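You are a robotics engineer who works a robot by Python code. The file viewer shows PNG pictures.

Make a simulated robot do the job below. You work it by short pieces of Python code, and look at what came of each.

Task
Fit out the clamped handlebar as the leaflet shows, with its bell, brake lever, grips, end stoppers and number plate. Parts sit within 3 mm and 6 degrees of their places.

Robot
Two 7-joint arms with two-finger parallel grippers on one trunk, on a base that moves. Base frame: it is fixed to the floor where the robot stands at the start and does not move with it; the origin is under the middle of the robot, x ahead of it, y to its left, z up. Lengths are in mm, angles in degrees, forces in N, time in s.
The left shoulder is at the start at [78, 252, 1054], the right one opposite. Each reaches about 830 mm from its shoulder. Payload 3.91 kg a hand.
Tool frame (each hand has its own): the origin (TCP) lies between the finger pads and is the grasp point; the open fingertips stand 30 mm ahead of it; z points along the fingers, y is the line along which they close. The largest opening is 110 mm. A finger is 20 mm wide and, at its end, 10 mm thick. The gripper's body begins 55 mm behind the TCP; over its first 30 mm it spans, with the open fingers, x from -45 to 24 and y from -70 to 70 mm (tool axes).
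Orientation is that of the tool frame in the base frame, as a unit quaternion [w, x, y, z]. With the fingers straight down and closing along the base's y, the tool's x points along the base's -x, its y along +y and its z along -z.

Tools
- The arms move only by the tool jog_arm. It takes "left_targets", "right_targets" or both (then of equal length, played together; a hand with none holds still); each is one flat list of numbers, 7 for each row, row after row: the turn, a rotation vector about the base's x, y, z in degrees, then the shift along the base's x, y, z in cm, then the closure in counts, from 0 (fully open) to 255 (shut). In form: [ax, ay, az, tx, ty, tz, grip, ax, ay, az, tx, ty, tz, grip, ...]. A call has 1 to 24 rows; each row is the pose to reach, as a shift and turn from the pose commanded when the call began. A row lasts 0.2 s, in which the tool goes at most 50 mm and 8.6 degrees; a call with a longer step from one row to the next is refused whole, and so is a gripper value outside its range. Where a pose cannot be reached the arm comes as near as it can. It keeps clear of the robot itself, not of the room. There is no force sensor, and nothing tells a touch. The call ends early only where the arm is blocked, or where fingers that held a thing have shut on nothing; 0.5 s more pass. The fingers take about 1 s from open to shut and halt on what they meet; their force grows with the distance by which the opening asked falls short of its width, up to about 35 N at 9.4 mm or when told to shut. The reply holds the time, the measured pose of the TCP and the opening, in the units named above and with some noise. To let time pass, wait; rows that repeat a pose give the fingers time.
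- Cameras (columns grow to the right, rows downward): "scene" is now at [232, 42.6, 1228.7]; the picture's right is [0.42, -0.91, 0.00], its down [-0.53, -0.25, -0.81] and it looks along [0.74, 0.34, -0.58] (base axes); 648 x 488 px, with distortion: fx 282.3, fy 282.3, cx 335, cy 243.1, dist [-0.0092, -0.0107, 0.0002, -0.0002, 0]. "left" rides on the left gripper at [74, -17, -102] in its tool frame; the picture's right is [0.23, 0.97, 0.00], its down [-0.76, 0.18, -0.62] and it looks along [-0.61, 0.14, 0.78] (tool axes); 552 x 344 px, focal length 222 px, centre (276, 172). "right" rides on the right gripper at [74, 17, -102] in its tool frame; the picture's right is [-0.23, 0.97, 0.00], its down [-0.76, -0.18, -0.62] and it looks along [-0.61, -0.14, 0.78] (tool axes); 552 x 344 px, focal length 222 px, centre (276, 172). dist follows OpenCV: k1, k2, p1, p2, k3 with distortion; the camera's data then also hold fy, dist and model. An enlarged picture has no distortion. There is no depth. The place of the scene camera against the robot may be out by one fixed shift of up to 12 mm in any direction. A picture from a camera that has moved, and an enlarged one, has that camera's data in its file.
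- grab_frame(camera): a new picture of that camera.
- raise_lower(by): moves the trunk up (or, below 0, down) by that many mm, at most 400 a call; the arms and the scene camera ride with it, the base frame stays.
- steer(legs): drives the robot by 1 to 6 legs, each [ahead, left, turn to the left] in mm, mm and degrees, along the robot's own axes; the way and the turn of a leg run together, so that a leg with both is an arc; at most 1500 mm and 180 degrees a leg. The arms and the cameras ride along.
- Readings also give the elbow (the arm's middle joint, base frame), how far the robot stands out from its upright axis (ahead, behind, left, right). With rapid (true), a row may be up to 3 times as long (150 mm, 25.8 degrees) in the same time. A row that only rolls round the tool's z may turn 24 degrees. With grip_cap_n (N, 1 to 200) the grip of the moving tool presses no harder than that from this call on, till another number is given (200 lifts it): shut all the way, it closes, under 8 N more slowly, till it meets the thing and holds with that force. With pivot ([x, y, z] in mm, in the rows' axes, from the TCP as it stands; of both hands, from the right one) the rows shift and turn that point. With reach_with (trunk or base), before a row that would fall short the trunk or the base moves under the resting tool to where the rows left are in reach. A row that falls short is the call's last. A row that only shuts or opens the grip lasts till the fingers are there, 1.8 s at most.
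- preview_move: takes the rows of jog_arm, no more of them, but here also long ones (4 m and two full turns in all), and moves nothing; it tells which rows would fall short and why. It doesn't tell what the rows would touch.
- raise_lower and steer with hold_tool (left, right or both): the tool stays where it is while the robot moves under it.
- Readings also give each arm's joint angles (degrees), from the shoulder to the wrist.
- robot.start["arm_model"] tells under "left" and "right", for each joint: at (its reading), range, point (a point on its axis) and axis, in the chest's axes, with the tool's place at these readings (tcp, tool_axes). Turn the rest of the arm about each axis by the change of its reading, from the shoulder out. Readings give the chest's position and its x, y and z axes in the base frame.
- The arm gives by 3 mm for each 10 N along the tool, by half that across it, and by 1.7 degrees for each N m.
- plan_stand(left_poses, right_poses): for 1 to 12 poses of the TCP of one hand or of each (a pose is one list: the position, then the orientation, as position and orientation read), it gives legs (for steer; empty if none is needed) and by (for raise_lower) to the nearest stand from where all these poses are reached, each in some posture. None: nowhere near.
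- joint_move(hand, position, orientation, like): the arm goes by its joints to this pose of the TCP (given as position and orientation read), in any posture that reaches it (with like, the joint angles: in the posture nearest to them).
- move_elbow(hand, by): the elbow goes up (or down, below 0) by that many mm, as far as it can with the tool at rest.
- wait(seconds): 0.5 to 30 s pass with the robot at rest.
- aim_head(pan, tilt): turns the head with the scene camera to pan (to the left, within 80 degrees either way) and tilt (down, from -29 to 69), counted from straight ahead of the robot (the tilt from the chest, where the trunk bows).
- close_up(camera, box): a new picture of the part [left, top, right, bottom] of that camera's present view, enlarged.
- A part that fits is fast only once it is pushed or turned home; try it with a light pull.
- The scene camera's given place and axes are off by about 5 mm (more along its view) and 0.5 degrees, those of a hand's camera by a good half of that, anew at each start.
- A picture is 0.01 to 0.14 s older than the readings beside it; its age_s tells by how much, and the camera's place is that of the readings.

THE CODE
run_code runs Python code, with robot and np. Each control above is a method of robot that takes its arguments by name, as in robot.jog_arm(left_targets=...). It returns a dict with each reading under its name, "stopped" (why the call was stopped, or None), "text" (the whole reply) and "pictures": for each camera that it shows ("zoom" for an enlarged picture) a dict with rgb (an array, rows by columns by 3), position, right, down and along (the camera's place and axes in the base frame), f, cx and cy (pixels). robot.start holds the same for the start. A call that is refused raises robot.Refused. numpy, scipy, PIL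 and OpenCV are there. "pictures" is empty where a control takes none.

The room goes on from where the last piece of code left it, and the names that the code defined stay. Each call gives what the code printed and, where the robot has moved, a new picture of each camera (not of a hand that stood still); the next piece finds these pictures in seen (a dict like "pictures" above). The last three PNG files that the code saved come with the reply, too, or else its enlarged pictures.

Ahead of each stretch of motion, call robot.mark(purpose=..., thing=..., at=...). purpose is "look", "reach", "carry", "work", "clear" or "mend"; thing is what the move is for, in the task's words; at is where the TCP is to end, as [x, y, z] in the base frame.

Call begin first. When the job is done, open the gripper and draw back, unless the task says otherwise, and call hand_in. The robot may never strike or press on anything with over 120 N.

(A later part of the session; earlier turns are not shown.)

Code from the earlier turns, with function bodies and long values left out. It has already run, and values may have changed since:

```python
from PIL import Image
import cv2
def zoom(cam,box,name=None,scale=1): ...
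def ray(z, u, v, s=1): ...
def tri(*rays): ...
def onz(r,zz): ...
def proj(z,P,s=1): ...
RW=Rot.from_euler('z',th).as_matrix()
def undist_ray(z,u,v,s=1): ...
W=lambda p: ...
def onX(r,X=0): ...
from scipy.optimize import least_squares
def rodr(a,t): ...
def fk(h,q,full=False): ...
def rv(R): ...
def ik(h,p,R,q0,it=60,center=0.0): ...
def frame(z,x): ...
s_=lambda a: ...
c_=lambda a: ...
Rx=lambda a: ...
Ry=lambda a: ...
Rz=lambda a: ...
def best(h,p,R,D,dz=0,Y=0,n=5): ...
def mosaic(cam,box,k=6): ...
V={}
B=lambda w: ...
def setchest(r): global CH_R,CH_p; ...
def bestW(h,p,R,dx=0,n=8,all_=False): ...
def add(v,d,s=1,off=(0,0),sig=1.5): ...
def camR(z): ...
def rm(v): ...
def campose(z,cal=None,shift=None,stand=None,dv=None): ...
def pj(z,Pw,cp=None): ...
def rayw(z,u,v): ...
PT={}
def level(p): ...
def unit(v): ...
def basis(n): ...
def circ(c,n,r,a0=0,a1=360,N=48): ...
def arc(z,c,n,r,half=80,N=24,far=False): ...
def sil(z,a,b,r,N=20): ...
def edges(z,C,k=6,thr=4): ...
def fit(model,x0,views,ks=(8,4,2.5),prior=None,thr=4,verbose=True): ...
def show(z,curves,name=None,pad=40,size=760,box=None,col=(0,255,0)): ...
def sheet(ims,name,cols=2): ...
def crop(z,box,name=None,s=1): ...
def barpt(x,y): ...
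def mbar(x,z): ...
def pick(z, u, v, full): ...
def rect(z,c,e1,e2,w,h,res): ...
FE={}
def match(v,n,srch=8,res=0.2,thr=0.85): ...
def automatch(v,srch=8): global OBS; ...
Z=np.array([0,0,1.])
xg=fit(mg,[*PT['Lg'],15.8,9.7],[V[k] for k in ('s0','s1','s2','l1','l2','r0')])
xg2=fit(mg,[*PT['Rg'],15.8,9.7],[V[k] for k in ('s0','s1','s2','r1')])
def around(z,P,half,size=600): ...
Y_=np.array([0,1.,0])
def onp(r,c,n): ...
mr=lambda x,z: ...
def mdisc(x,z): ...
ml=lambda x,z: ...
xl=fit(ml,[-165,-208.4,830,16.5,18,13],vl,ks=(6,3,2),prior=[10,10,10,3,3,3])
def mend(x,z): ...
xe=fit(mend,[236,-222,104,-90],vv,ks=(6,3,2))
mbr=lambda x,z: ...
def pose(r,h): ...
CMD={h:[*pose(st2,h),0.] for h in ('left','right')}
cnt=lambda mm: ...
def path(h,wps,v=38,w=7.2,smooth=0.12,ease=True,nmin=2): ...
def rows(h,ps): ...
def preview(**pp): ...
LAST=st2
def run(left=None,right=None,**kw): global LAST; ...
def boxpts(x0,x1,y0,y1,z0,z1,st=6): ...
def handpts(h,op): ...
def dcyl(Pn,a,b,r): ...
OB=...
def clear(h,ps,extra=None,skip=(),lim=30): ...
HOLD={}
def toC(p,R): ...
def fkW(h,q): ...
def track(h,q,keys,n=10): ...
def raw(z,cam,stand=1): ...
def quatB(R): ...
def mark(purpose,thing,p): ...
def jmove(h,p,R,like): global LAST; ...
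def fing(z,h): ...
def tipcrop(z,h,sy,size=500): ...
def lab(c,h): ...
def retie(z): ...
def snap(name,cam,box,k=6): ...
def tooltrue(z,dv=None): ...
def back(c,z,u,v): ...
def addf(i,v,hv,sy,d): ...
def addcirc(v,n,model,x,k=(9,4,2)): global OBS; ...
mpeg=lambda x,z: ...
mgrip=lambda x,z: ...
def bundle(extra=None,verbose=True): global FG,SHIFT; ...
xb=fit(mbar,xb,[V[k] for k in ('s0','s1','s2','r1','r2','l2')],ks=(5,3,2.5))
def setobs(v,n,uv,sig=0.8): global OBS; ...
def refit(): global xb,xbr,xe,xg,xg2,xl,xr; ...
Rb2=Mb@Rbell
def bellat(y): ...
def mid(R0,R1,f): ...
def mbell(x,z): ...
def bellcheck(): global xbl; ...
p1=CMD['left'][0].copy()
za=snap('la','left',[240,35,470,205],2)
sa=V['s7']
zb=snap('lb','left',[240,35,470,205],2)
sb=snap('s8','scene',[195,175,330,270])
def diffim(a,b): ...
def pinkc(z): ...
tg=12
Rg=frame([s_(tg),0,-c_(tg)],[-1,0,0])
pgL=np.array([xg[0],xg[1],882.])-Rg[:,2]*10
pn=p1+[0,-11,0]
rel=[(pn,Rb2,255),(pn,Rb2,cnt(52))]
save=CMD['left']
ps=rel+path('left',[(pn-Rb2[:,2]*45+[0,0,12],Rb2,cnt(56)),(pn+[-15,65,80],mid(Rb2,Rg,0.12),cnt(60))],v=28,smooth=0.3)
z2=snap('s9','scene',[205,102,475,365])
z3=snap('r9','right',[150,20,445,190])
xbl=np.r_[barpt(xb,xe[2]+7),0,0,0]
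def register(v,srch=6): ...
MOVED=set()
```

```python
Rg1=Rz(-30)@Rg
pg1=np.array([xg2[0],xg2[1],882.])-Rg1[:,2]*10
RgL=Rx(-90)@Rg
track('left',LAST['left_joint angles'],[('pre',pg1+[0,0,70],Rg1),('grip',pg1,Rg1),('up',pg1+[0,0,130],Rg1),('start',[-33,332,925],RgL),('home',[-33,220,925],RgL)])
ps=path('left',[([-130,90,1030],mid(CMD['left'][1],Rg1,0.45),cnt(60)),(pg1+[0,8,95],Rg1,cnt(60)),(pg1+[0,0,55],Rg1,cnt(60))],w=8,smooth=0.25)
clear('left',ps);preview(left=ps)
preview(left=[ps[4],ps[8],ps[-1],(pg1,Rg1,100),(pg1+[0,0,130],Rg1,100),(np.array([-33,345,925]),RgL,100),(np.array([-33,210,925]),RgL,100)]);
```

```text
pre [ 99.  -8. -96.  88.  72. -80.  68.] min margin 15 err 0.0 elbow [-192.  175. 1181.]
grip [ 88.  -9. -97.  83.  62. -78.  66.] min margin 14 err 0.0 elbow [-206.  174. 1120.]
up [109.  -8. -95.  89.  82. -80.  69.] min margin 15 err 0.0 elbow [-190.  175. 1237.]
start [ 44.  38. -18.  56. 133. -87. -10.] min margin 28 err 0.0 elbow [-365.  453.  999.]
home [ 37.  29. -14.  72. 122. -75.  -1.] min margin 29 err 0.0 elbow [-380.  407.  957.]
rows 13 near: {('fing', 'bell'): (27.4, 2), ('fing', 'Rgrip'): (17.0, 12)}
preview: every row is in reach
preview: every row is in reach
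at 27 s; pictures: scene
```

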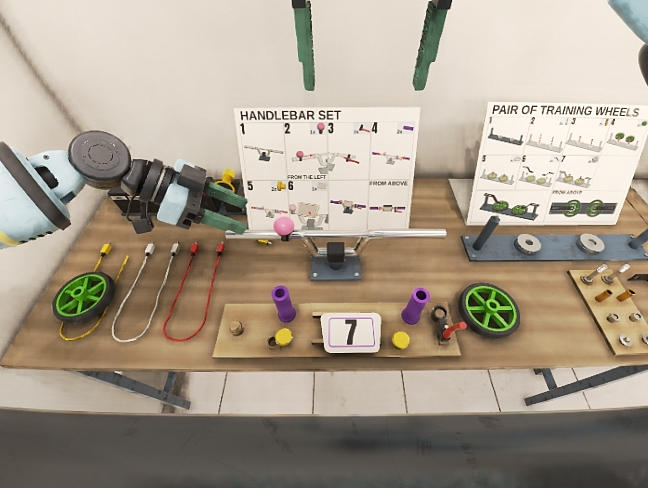

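```python
mark('reach','grip',pg1)
r=run(left=ps)
z=snap('l10','left',[190,60,400,225],4)
def mgr(c,n,z):
    # c: centre of outer end, n: from flange to outer end
    return [circ(c,n,16),circ(c,n,9.7),circ(c-n*99,n,19),circ(c-n*95,n,19)]+sil(z,c-n*10,c-n*88,15.8)
show(z,mgr(xg2[:3],Z,z),'a.png',size=900,pad=80);
```

```text
left t 30.4 at [-164.02 -150.2   946.5 ] err [ 0.81  1.54 -0.28] [ 0.04 -0.16 -0.14] open 59.4 q [103.0, -9.0, -102.2, 87.3, 75.8, -73.8, 69.8] elbow [-189.  173. 1195.]
at 30 s; pictures: scene, left, a.png
```

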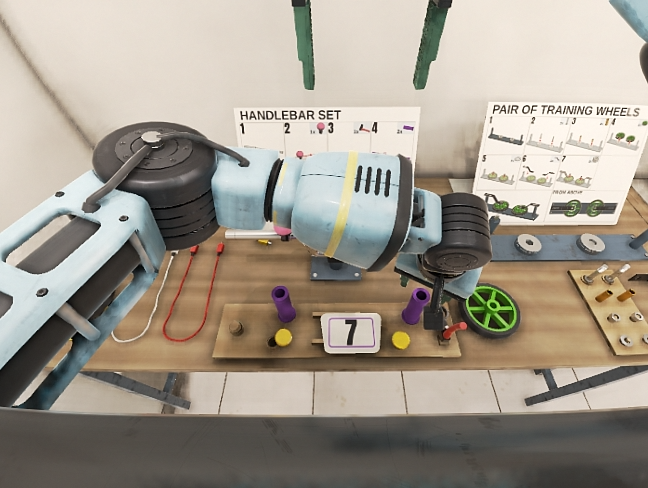

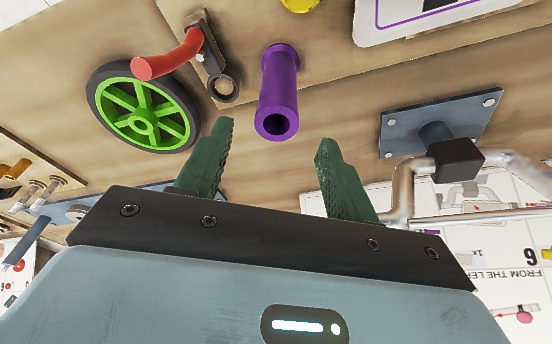

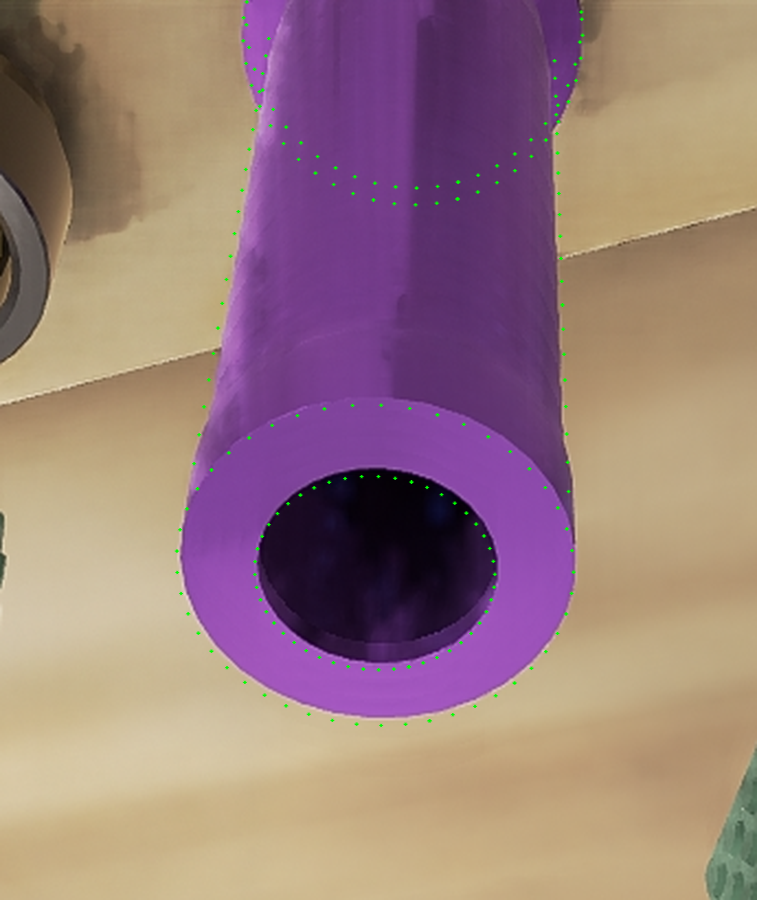

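```python
snap('l10','left',[115,0,510,165],5);register('l10')
pg1c=pg1+[-1.0,-1.2,0]
ps=path('left',[(pg1c,Rg1,cnt(46))],v=22)
clear('left',ps)
r=run(left=ps+[(pg1c,Rg1,255)])
z=snap('l11','left',[205,50,345,215],4)
show(z,mgr(xg2[:3],Z,z),'a.png',size=800,pad=80);
around(V['l10'],xl[:3]+[-35,0,25],65,900)['rgb'];Image.fromarray(around(V['l10'],xl[:3]+[-35,0,25],75,900)['rgb']).save('b.png')
```

```text
l10 3 features, dv [-0.1  -0.16  1.02] [ 0.07 -0.04 -0.02] med 0.14117942826226226
rows 5 near: {('fing', 'Rgrip'): (5.5, 4), ('body', 'rod'): (23.5, 4)}
left t 32.5 at [-165.12 -153.42  891.6 ] err [ 0.71 -0.48 -0.18] [-0.02 -0.01 -0.15] open 30.3 q [97.1, -10.5, -106.2, 83.2, 70.9, -70.2, 69.6] elbow [-195.  165. 1163.]
at 33 s; pictures: scene, left, a.png, b.png
```

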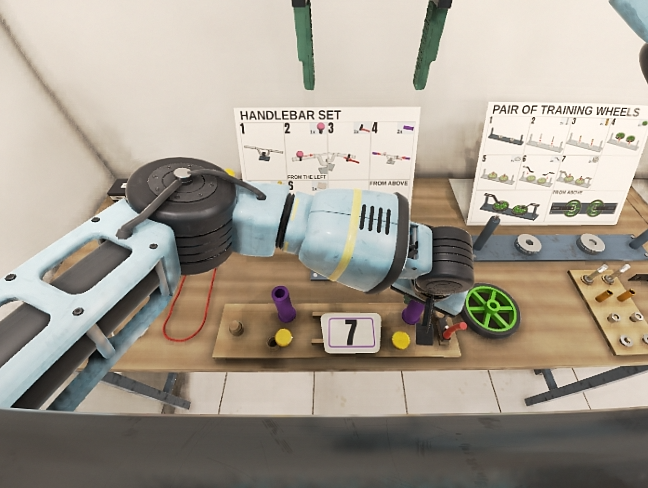

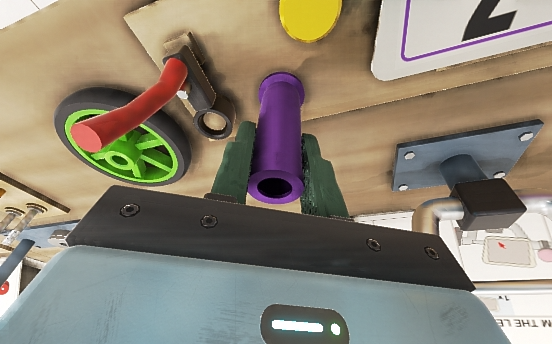

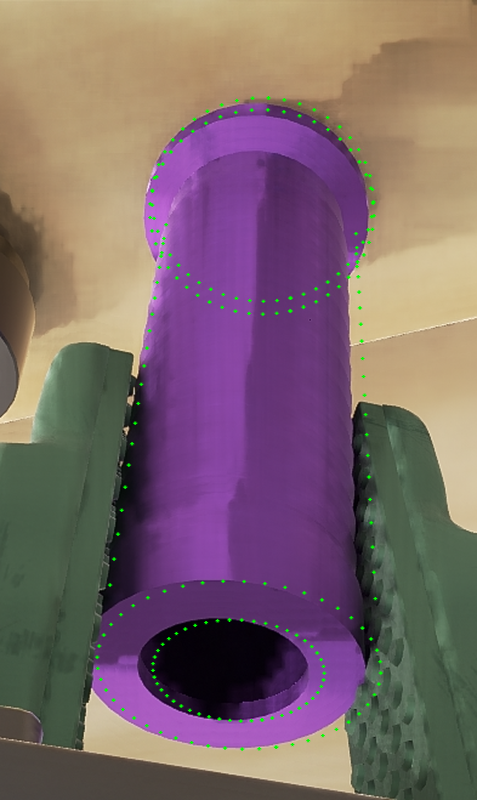

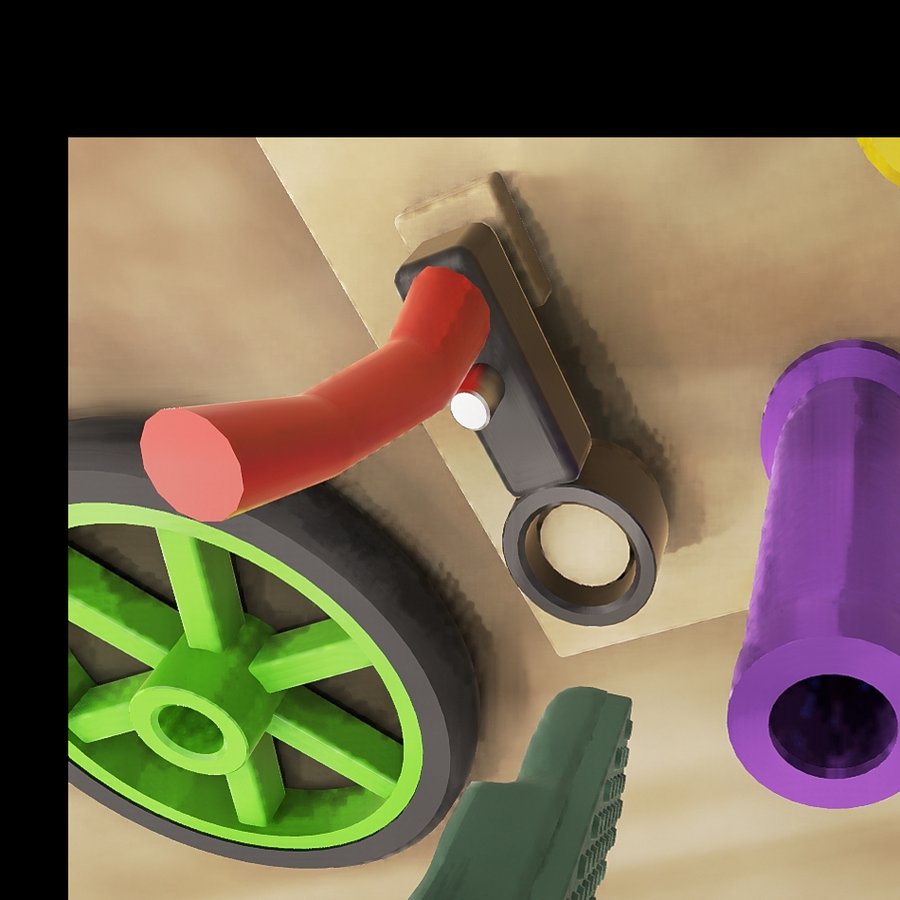

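```python
HOLD['left']=30.3
def fitgrip(views,c,n,ks=(14,6,3,2)):
    e1,e2=basis(n)
    def m(x,z):
        nn=unit(n+np.radians(x[3])*e1+np.radians(x[4])*e2);cc=c+x[:3]
        if z['cam']=='scene': return sil(z,cc-nn*50,cc-nn*88,x[5],14)+[arc(z,cc-nn*99,nn,x[6],85)]
        return [circ(cc,nn,9.7),arc(z,cc,nn,16,70),arc(z,cc-nn*x[7],nn,x[6],80)]+sil(z,cc-nn*50,cc-nn*88,x[5],14)
    x=fit(m,[0,0,0,0,0,15.4,18.8,95.5],views,ks=ks,prior=[3,3,3,3,3,.3,.3,.5])
    return c+x[:3],unit(n+np.radians(x[3])*e1+np.radians(x[4])*e2),[m(x,z) for z in views]
z=V['l11'];c,n,ms=fitgrip([z],xg2[:3]+[-.6,-1.2,0],Z)
p,R=z['tool']['left'];gin=dict(left=(R.T@(c-p),R.T@n));print(gin,n)
def grippts(h):
    c,n=gin[h];return np.vstack([circ(c-n*s,n,16,N=16) for s in range(0,95,12)]+[circ(c-n*99,n,19,N=16)])
OB.pop('Rgrip')
def gripat(h,yfl,R):
    c,n=gin[h];return barpt(xb,yfl)-R@(c-n*99)
pw=gripat('left',xe[0]+16,RgL)
up=[(pg1c+[0,0,h],Rg1,255) for h in (6,20)]
save=CMD['left'];CMD['left']=list(up[-1])
ps=up+path('left',[(pg1c+[0,0,110],Rg1,255),([-150,90,1045],mid(Rg1,RgL,0.35),255),([-85,345,990],mid(Rg1,RgL,0.85),255),(pw+[-3,18,5],RgL,255),(pw,RgL,255)],v=42,w=8,smooth=0.16)
CMD['left']=save
clear('left',ps[2:],grippts('left'));preview(left=ps);show(z,ms[0],'a.png');
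```

```text
fit [-0.16 -0.36  0.16 -0.08 -0.5  15.21 18.71 97.03] n,med [(117, 0.22)]
{'left': (array([ -4.71,  -0.13, -14.4 ]), array([-0.21, -0.01, -0.98]))} [-0.   -0.01  1.  ]
rows 19 near: {('held', 'bar'): (17.7, 18)}
preview: every row is in reach
at 33 s; pictures: scene, a.png
```

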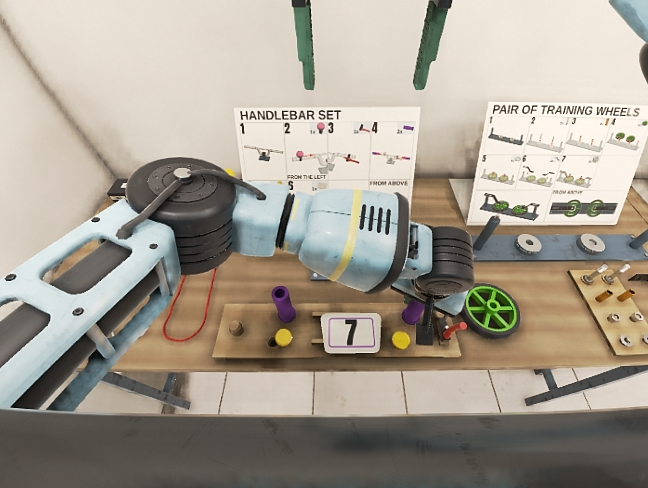

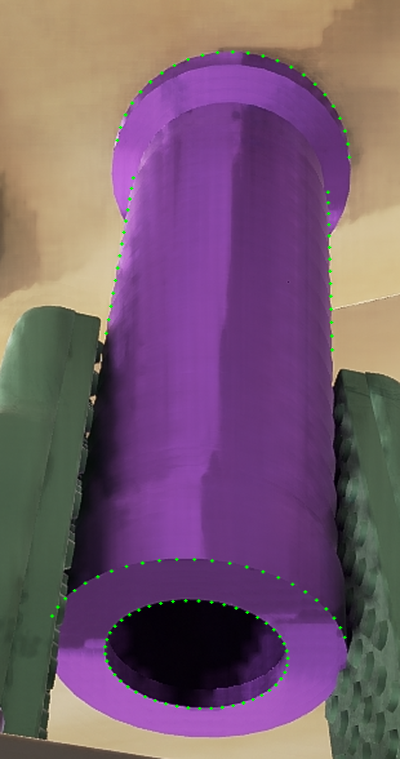

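```python
mark('carry','grip',pw)
r=run(left=ps)
z2=snap('s12','scene',[170,102,540,365]);register('s12')
z3=snap('r12','right',[90,0,500,190]);register('r12')
# lever model
def mlev(x,z,full=False):
    c=x[:3];R=rm(np.radians(x[3:6]));T=lambda P_:c+np.array(P_,float)@R.T
    n=R@Z
    out=[T(circ([0,0,8.7],Z,15.55,-140,140)),T(circ([0,0,8.7],Z,12.46))]
    out+=sil(z,T(RODP[1]+(RODP[2]-RODP[1])*.15),T(RODP[2]),6.0,10)+sil(z,T(RODP[2]),T(RODP[3]-(RODP[3]-RODP[2])*.15),5.6,10)
    if full:
        for zz in (8.7,-8.7): out.append(T(np.vstack([np.linspace([-15,7.5,zz],[-56.3,7.5,zz],14),np.linspace([-56.3,7.5,zz],[-56.3,-7.5,zz],6),np.linspace([-56.3,-7.5,zz],[-15,-7.5,zz],14)])))
    return out
RODP=np.array([[-47.5,0,8.7],[-45.5,0,30],[-51,0,62],[-60.3,0,90.6]])
levc=xl[:3]-[0,0,8.7]
xlv=fit(mlev,np.r_[levc,0,0,0],[V[k] for k in ('s0','s1','s12','l10')],ks=(5,3,2),prior=[3,3,3,1,1,3])
sheet([show(V[k],mlev(xlv,V[k],True),size=700) for k in ('s0','s1','s12','l10')],'a.png')
pc=[around(V[k],[32,-361,880],60,700) for k in ('s12','r12')];sheet([c['rgb'] for c in pc],'b.png')
```

```text
left t 37.3 at [-31.88 333.74 925.4 ] err [-0.51  2.3  -0.46] [ 0.24 -0.01 -0.1 ] open 30.2 q [51.4, 47.9, -45.4, 55.7, 155.7, -79.7, -19.4] elbow [-358.  486. 1040.]
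s12 29 features, dv [-0.01  0.21 -0.26] [ 0.   -0.   -0.01] med 0.08792739167355991
r12 16 features, dv [-0.67 -0.38 -0.02] [-0.07  0.03  0.18] med 0.06086671502765739
fit [-165.71 -209.62  826.51    0.65    0.1    -1.35] n,med [(86, 0.32), (109, 0.45), (110, 0.46), (100, 0.67)]
at 37 s; pictures: scene, left, a.png, b.png
```

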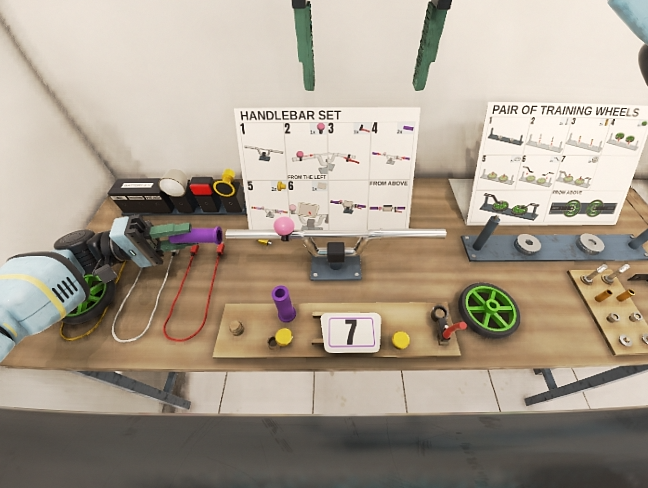

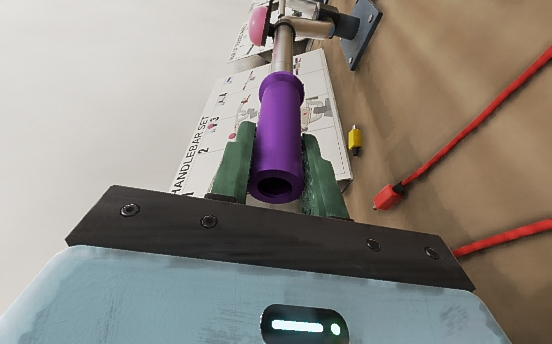

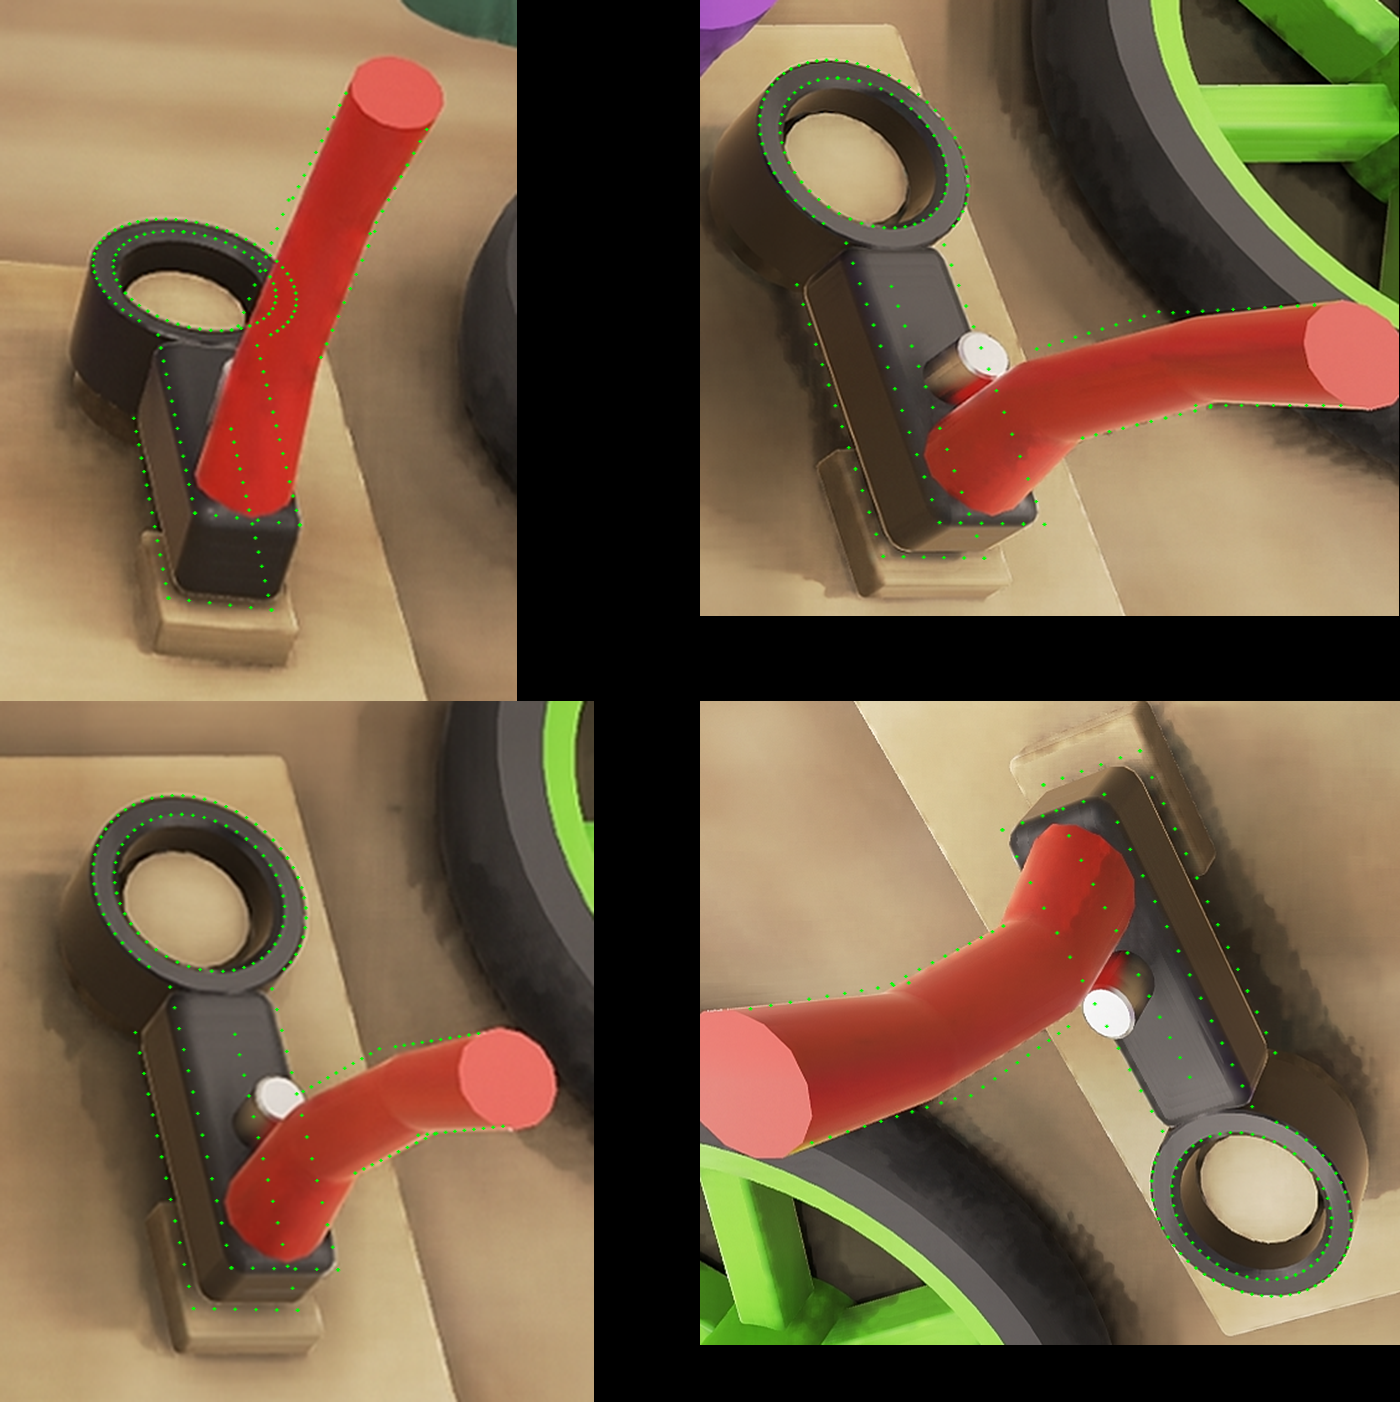

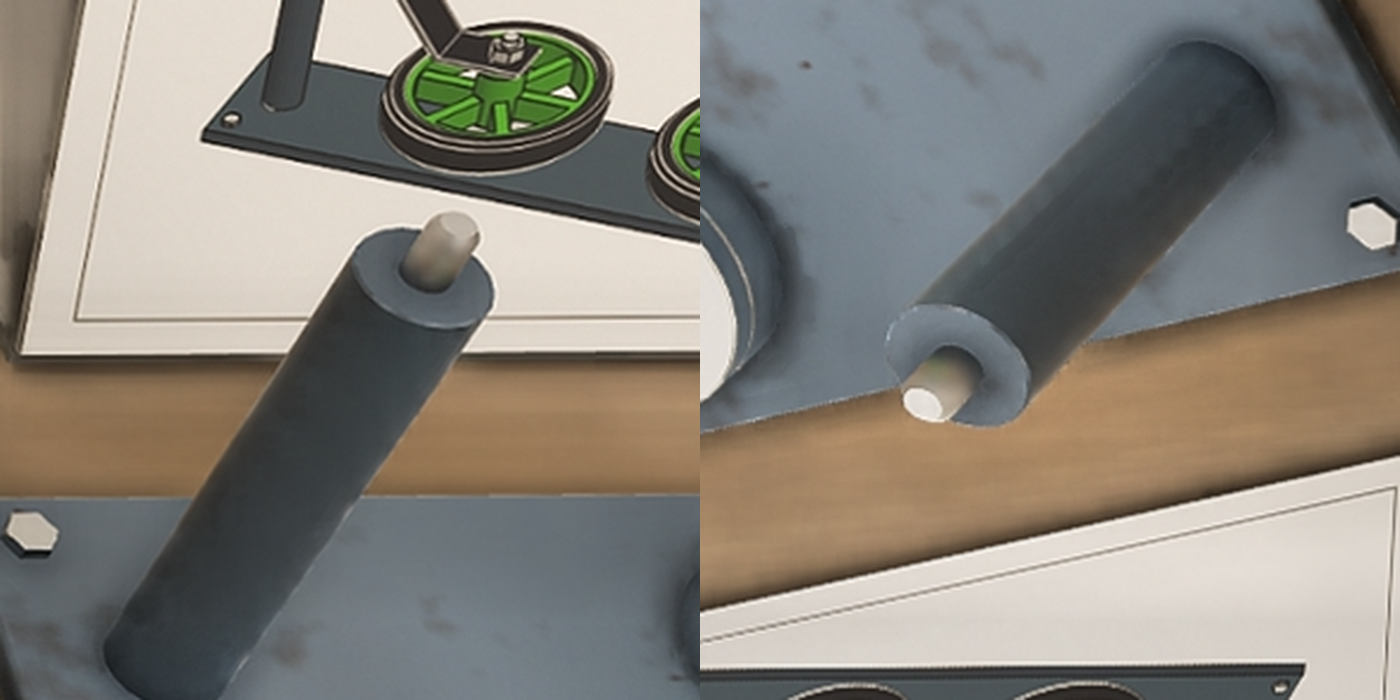

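```python
post=tri(rayw(pc[0],422,279),rayw(pc[1],958-700,366));pin=tri(rayw(pc[0],457,225),rayw(pc[1],922-700,403));print(post,pin)
OB['post']=([*post[0][:2],805],post[0],12);OB['pin']=(post[0],pin[0],4.5)
OB['wheel']=([-152,-323,800],[-152,-323,830],66)
al=47;Rlev=frame([s_(al),0,-c_(al)],[0,0,1]);levc=xlv[:3].copy()
plev=levc+[-24.5,0,-3.5]-30*Rlev[:,2]
Rlev2=Rx(90)@Rlev
levat=lambda y:barpt(xb,y)+Rx(90)@(plev-levc)
for m_,q in bestW('right',plev,Rlev,n=30,all_=True)[:14]: print(round(m_),q.round(),fkW('right',q)[2][3].round())
print(LAST['right_joint angles'])
clear('right',[(plev,Rlev,cnt(40)),(levat(-245),Rlev2,cnt(14)),(levat(-180),Rlev2,cnt(14)),(levat(-100),Rlev2,cnt(14))])
```

```text
(array([  18.85, -353.43,  913.05]), array([0.13, 0.13])) (array([  18.51, -352.92,  926.19]), array([0.08, 0.08]))
9 [ 53.  55. -93. 135. -13. -80. -86.] [-391. -507. 1048.]
9 [ 32.  53. -71. 135. -15. -77. -99.] [-447. -501. 1012.]
9 [  19.   49.  -56.  135.  -16.  -75. -108.] [-488. -486.  986.]
9 [  12.   45.  -48.  135.  -16.  -73. -115.] [-513. -472.  972.]
9 [  11.   45.  -46.  135.  -16.  -73. -116.] [-518. -470.  970.]
9 [  10.   44.  -45.  135.  -16.  -72. -117.] [-523. -466.  966.]
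9 [   9.   43.  -43.  135.  -16.  -72. -119.] [-529. -462.  964.]
9 [   8.   43.  -43.  135.  -16.  -72. -119.] [-529. -461.  963.]
9 [   4.   39.  -38.  135.  -16.  -70. -124.] [-549. -446.  953.]
9 [   3.   38.  -36.  135.  -16.  -70. -126.] [-555. -441.  950.]
4 [-15. -19.   0. 135.  -4. -57. 164.] [-650. -145.  935.]
4 [-15. -19.   0. 135.  -4. -57. 164.] [-650. -145.  935.]
4 [-15. -19.   0. 135.  -4. -57. 164.] [-650. -145.  935.]
4 [-15. -19.   0. 135.  -4. -57. 164.] [-650. -145.  935.]
[122.3, 8.7, -71.1, 73.0, -79.8, 114.6, -110.8]
rows 4 near: {('fing', 'rod'): (12.0, 0), ('fing', 'table'): (8.7, 0), ('fing', 'wheel'): (23.1, 0), ('body', 'rod'): (5.1, 0), ('fing', 'bar'): (7.9, 2), ('body', 'wheel'): (25.2, 1), ('wrist', 'rod'): (-5.2, 3)}
at 37 s; pictures: none, as the robot has not moved
```

```python
Rl=lambda a:frame([s_(a),0,-c_(a)],[1,0,1])
OB['rod']=(levc+RODP[2],levc+RODP[3],6);OB['rod2']=(levc+RODP[0],levc+RODP[2],7)
keys=[('a',plev+[-6,0,28],Rl(43)),('b',plev+[4,0,65],Rl(28)),('c',plev+[12,0,125],Rl(12))]
qc=track('right',np.array([53,55,-93,135,-13,-80,-86.]),keys)
q0=np.array(LAST['right_joint angles'])
for f in np.linspace(0,1,11):
    p,R,pts=fkW('right',q0+f*(qc-q0));print(p.round(),R[:,2],pts[3].round())
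Rg2=frame([s_(22),0,-c_(22)],[-1,0,0])
track('right',np.array([53,55,-93,135,-13,-80,-86.]),[('up',plev+[0,0,22],Rlev),('start',levat(-250),Rlev2),('home',levat(-100),Rlev2),('out',levat(-100)+[-60,-40,0],Rlev2),('grip',[-156,111,950],Rz(30)@Rg2),('gstart',[-35,-325,925],Rx(90)@Rg2),('ghome',[-35,-205,925],Rx(90)@Rg2),('stop',[-230,-118,856],Rz(30)@Rg2),('sstart',[-40,-280,925],Rx(90)@Rg2)]);
```

```text
a [ 39.  55. -73. 140.  -6. -83. -99.] min margin 4 err 0.1 elbow [-425. -508. 1029.]
b [ 64.  56. -81. 142.  27. -88. -97.] min margin 2 err 0.1 elbow [-359. -512. 1086.]
c [100.  55. -98. 138.  66. -82. -96.] min margin 2 err 0.1 elbow [-306. -508. 1194.]
[ -72.  -26. 1268.] [ 0. -0. -1.] [-200. -274. 1325.]
[ -98.   20. 1250.] [-0.13  0.34 -0.93] [-198. -301. 1311.]
[-127.   56. 1255.] [-0.27  0.63 -0.73] [-200. -327. 1296.]
[-143.   78. 1276.] [-0.32  0.84 -0.44] [-204. -353. 1280.]
[-135.   83. 1297.] [-0.23  0.96 -0.14] [-211. -379. 1265.]
[-104.   71. 1298.] [0.01 1.   0.05] [-221. -403. 1251.]
[ -64.   42. 1266.] [0.32 0.95 0.05] [-233. -427. 1237.]
[ -39.   -4. 1197.] [ 0.57  0.81 -0.14] [-248. -449. 1224.]
[ -51.  -63. 1108.] [ 0.65  0.59 -0.47] [-265. -470. 1213.]
[-107. -134. 1022.] [ 0.52  0.31 -0.79] [-284. -490. 1203.]
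[-200. -210.  968.] [ 0.21  0.   -0.98] [-306. -508. 1194.]
up [ 36.  54. -72. 138. -12. -80. -99.] min margin 6 err 0.0 elbow [-436. -505. 1021.]
start [ 17.  54. -29. 103.  -1.  20. -42.] min margin 6 err 0.0 elbow [-487. -513. 1017.]
home [ 24.  38. -40. 109.  -7.   1. -49.] min margin 35 err 0.0 elbow [-454. -441.  954.]
out [  9.  44. -30. 118.  -7.   5. -51.] min margin 26 err 0.0 elbow [-520. -470.  970.]
grip [  65.   -2.  -69.  101.   32. -102.   51.] min margin 9 err 0.0 elbow [-257. -210. 1015.]
gstart [ 34.  37. -10.  68. 130. -74.  -6.] min margin 27 err 0.0 elbow [-406. -449.  977.]
ghome [ 30.  26. -10.  82. 117. -63.   3.] min margin 38 err 0.0 elbow [-414. -395.  938.]
stop [ 47.  41. -70. 133.  27. -86.  48.] min margin 11 err 0.0 elbow [-369. -451.  999.]
sstart [ 31.  36. -12.  76. 129. -68.  -3.] min margin 12 err 0.0 elbow [-417. -440.  966.]
at 37 s; pictures: none, as the robot has not moved
```

```python
ppre=plev+[25,0,135]
qc2=ik('right',*toC(ppre,Rl(14)),[80,52,-85,135,50,-88,-95],60,0);print(qc2)
mark('reach','brake lever',plev)
try:
    r=jmove('right',ppre,Rl(14),qc2[0])
except robot.Refused as e: print('refused',e)
```

```text
(array([  85.7 ,   54.99,  -80.68,  136.75,   62.95,  -90.8 , -100.32]), np.float64(0.02977954308974003), np.float64(0.003572355238915258), np.float64(7.2545487304358005))
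t: 43.1
left_position: [728.0, 602.3, 925.4]
left_orientation: [0.177, -0.177, 0.686, -0.683]
left_opening: 30.2
left_joint angles: [51.5, 47.8, -45.4, 55.6, 155.7, -79.8, -19.4]
left_elbow: [373.6, 652.9, 1040.0]
right_position: [739.4, 37.8, 979.0]
right_orientation: [-0.019, 0.981, 0.149, 0.121]
right_opening: 109.8
right_joint angles: [85.2, 55.1, -80.2, 136.8, 62.7, -91.0, -100.6]
right_elbow: [701.4, -283.6, 1150.0]
trunk travel left (down, up): [-476.0, 38.0]
robot x, y, heading: [330.9, 131.9, 16.9]
stands out: [546.0, 280.0, 577.0, 575.0]
chest position: [344.9, 136.7, 1227.6]
chest axes: [[0.9204, 0.2783, -0.2745], [-0.2895, 0.9572, 0.0], [0.2627, 0.0795, 0.9616]]
head pan, tilt: [0.0, 52.0]
err [0.47 0.38 0.53] [ 0.07 -0.07  0.18]
at 43 s; pictures: scene, right
```

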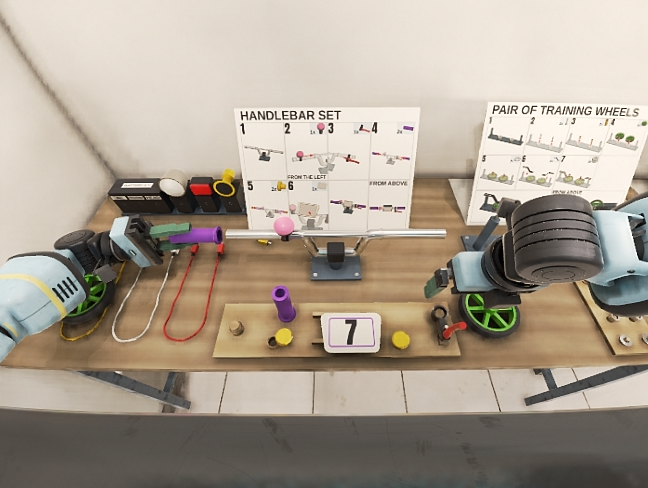

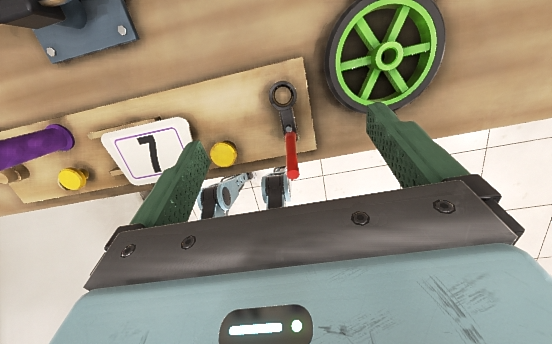

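```python
z=snap('r13','right',[35,15,330,190]);register('r13')
print(tooltrue(z)[0]-CMD['right'][0])
show(z,mlev(np.r_[levc,0,0,0],z,True),'a.png',size=900)
ps=path('right',[(plev+[5,0,72],Rl(30),cnt(55)),(plev+[-7,0,30],Rl(43),cnt(40)),(plev,Rlev,cnt(34))],v=24,w=5,smooth=0.25)
clear('right',ps);preview(right=ps);
```

```text
r13 5 features, dv [-0.54 -0.64 -0.23] [-0.04 -0.07  0.05] med 0.25131477586631945
[ 0.03 -0.42  0.23]
rows 9 near: {('fing', 'rod'): (13.7, 6), ('fing', 'rod2'): (10.0, 8), ('body', 'rod'): (7.2, 7), ('fing', 'table'): (8.7, 8), ('fing', 'wheel'): (25.9, 8), ('body', 'rod2'): (16.2, 8)}
preview: every row is in reach
at 43 s; pictures: scene, a.png
```

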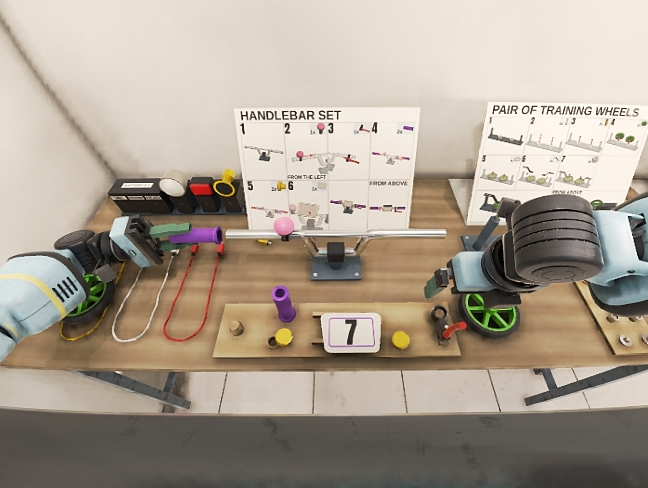

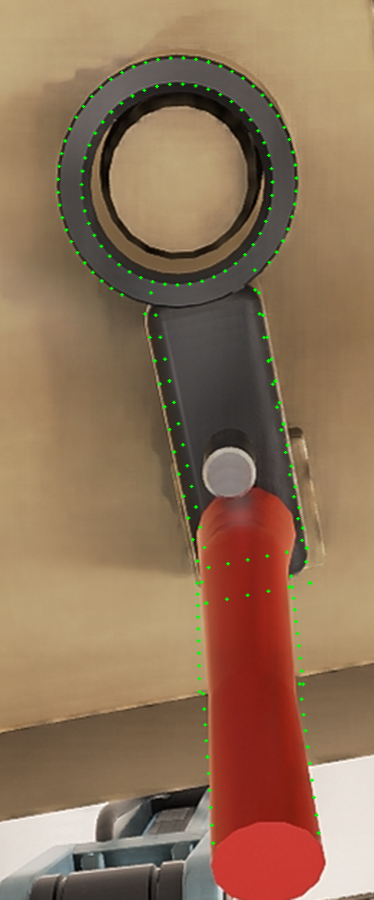

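```python
ps=path('right',[(plev+[3,0,72],Rl(30),cnt(55)),(plev+[-10,0,30],Rl(44),cnt(40)),(plev,Rlev,cnt(34))],v=20,w=4.5,smooth=0.2)
clear('right',ps);pv=preview(right=ps);assert 'every row' in pv['text']
r=run(right=ps)
z=snap('r14','right',[200,60,400,225],4);z2=snap('s14','scene',[385,270,493,351])
sheet([show(zz,mlev(np.r_[levc,0,0,0],zz,True)[:2]+mlev(np.r_[levc,0,0,0],zz,True)[-2:]+fing(zz,'right'),size=780,pad=50) for zz in (z,z2)],'a.png')
```

```text
rows 10 near: {('fing', 'rod'): (13.7, 7), ('fing', 'rod2'): (10.0, 9), ('body', 'rod'): (8.5, 8), ('fing', 'table'): (8.7, 9), ('fing', 'wheel'): (25.9, 9), ('body', 'rod2'): (16.2, 9)}
preview: every row is in reach
right t 45.4 at [-212.26 -209.75  843.7 ] err [-0.11 -0.12  0.23] [-0.04  0.15  0.06] open 35.8 q [59.0, 54.5, -100.3, 134.8, -12.4, -81.2, -82.2] elbow [-373. -505. 1058.]
at 45 s; pictures: scene, right, a.png
```

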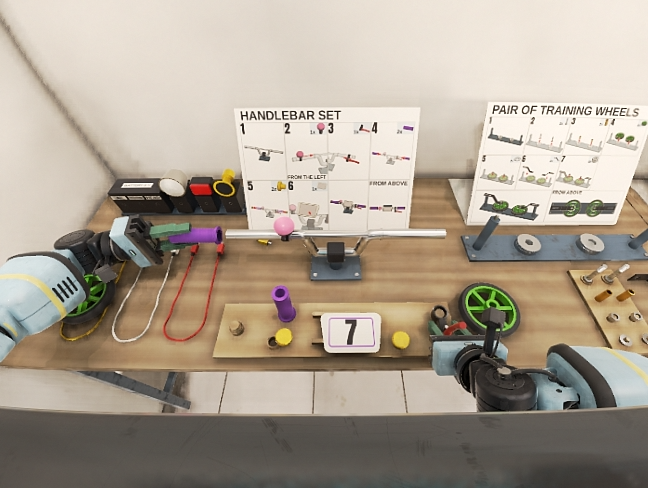

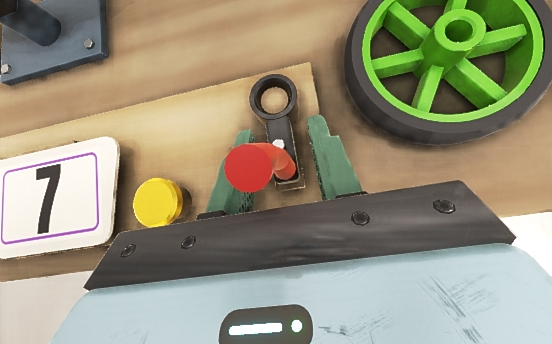

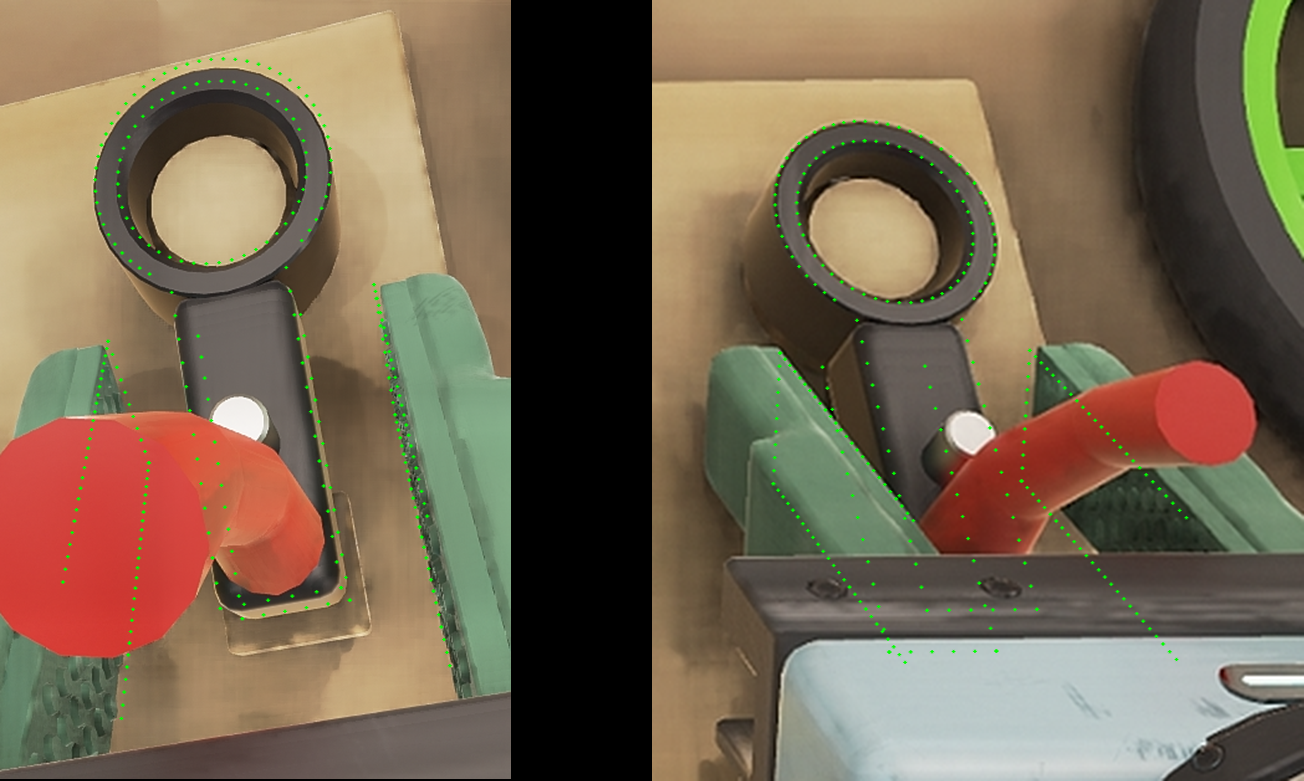

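```python
za=V['r14']
r=run(right=[(plev,Rlev,255)])
z=snap('r15','right',[200,60,400,225],4)
def mlev2(x,z):
    c=x[:3];R=rm(np.radians(x[3:6]))@LEVR;T=lambda P_:c+np.array(P_,float)@R.T
    return [T(circ([0,0,8.7],Z,15.55,-140,140)),T(circ([0,0,8.7],Z,12.46)),T(circ(LT[:3],[-0.3,0,1],LT[3]))]
LEVR=np.eye(3);LT=np.array([-60.3,0,90.6,6.])
d=fit(lambda e,zz:mlev2(np.r_[levc+e,0,0,0],zz)[:2],[-1,0,0],[z],ks=(5,3,2),prior=[3,3,.5])
LT=fit(lambda e,zz:[levc+d+circ(e[:3],[-0.3,0,1],e[3])],LT,[z],ks=(20,8,3),prior=[3,3,.01,1])
p,R=z['tool']['right'];levin=R.T@(levc+d-p);print(levin)
show(z,mlev2(np.r_[levc+d,0,0,0],z),'a.png')
HOLD['right']=LAST['right_opening']
levpts=np.vstack([circ([0,0,s],Z,16,N=16) for s in(-9,9)]+[circ(q,Z,7,N=8) for q in RODP]+[[-56,0,-9]]);heldl=levpts@Rlev+levin
levat=lambda y:barpt(xb,y)-Rlev2@levin
OB.pop('rod');OB.pop('rod2')
up=[(plev+[0,0,h],Rlev,255) for h in (4,11,20)]
save=CMD['right'];CMD['right']=list(up[-1])
ps=up+path('right',[(plev+[15,-8,42],mid(Rlev,Rlev2,0.1),255),(levat(-268)+[-30,0,5],mid(Rlev,Rlev2,0.85),255),(levat(-258),Rlev2,255),(levat(xe[1]-8.7-12),Rlev2,255)],w=7.5,smooth=0.18)
CMD['right']=save
clear('right',ps[2:],heldl);preview(right=ps);preview(right=[ps[2],ps[8],ps[-1],(levat(-92),Rlev2,255)]);
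```

```text
right t 46.2 at [-212.33 -209.62  843.7 ] err [-0.17  0.    0.23] [-0.01  0.04 -0.05] open 15.1 q [58.9, 54.5, -100.3, 134.8, -12.5, -81.2, -82.1] elbow [-373. -505. 1058.]
fit [-1.5  -0.17  0.23] n,med [(91, 0.48)]
fit [-59.54  -0.02  90.6    5.85] n,med [(45, 0.69)]
[18.4   0.13 44.54]
rows 16 near: {('fing', 'table'): (28.7, 0), ('body', 'wheel'): (25.3, 15), ('fing', 'bar'): (21.4, 15), ('held', 'bar'): (12.7, 15)}
preview: every row is in reach
preview: every row is in reach
at 46 s; pictures: scene, right, a.png
```

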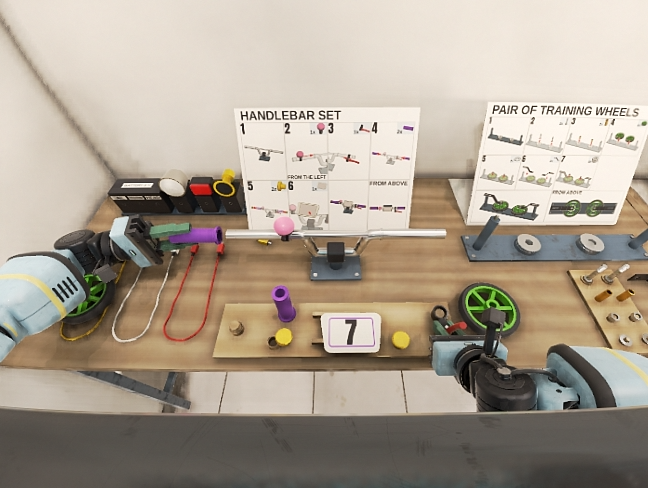

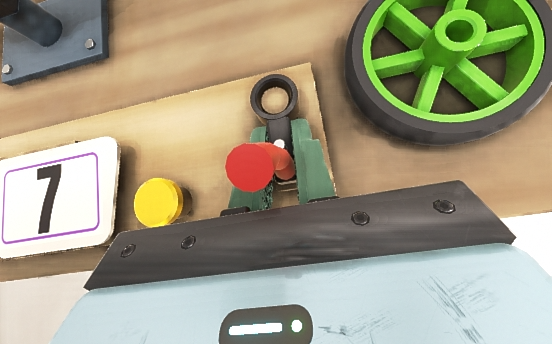

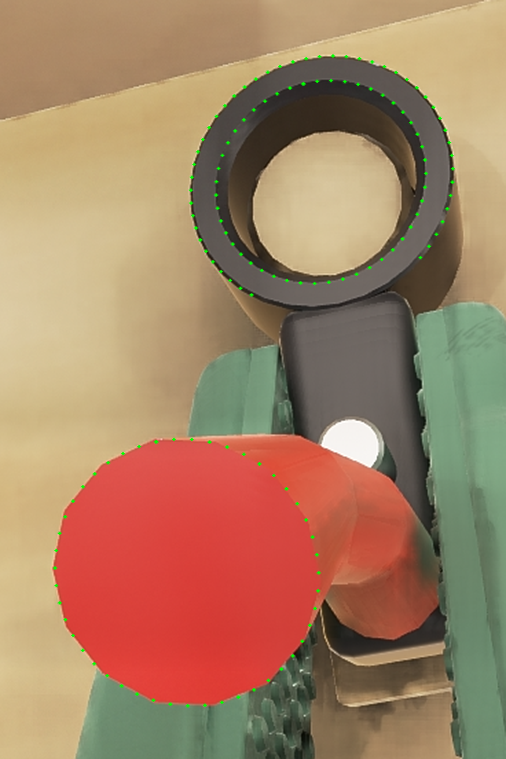

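```python
mark('carry','brake lever',levat(xe[3]-8.7))
r=run(right=ps)
LEVR=Rx(90)
def levcheck(tag='r16'):
    global xlv
    z=snap(tag,'right',[205,55,343,200],4);z2=snap('s16','scene',[370,195,510,290])
    p,R=pose(LAST,'right');xlv=np.r_[p+R@levin,np.degrees(rv(R@Rlev2.T))];print(xlv,barpt(xb,xlv[1]))
    E=[circ(barpt(xb,xe[1]),Y_,10.9),circ(barpt(xb,xe[1]),Y_,9.3)]
    sheet([show(z,mlev2(xlv,z)+E,size=800,pad=50),show(z2,mlev2(xlv,z2)+E+[circ(barpt(xb,xe[3]),Y_,12.6),circ(xlv[:3]+Y_*8.7,Y_,15.6)],size=900,pad=60)],'a.png')
levcheck()
```

```text
right t 51.1 at [ -76.35 -259.72  925.8 ] err [-0.23 -0.35  0.46] [ 0.  -0.  -0.1] open 15.1 q [9.1, 32.6, -3.9, 103.5, -62.3, 32.8, 4.8] elbow [-522. -427.  940.]
[ -31.19 -242.88  925.67    0.     -0.     -0.1 ] [ -30.99 -242.88  925.21]
at 51 s; pictures: scene, right, a.png
```

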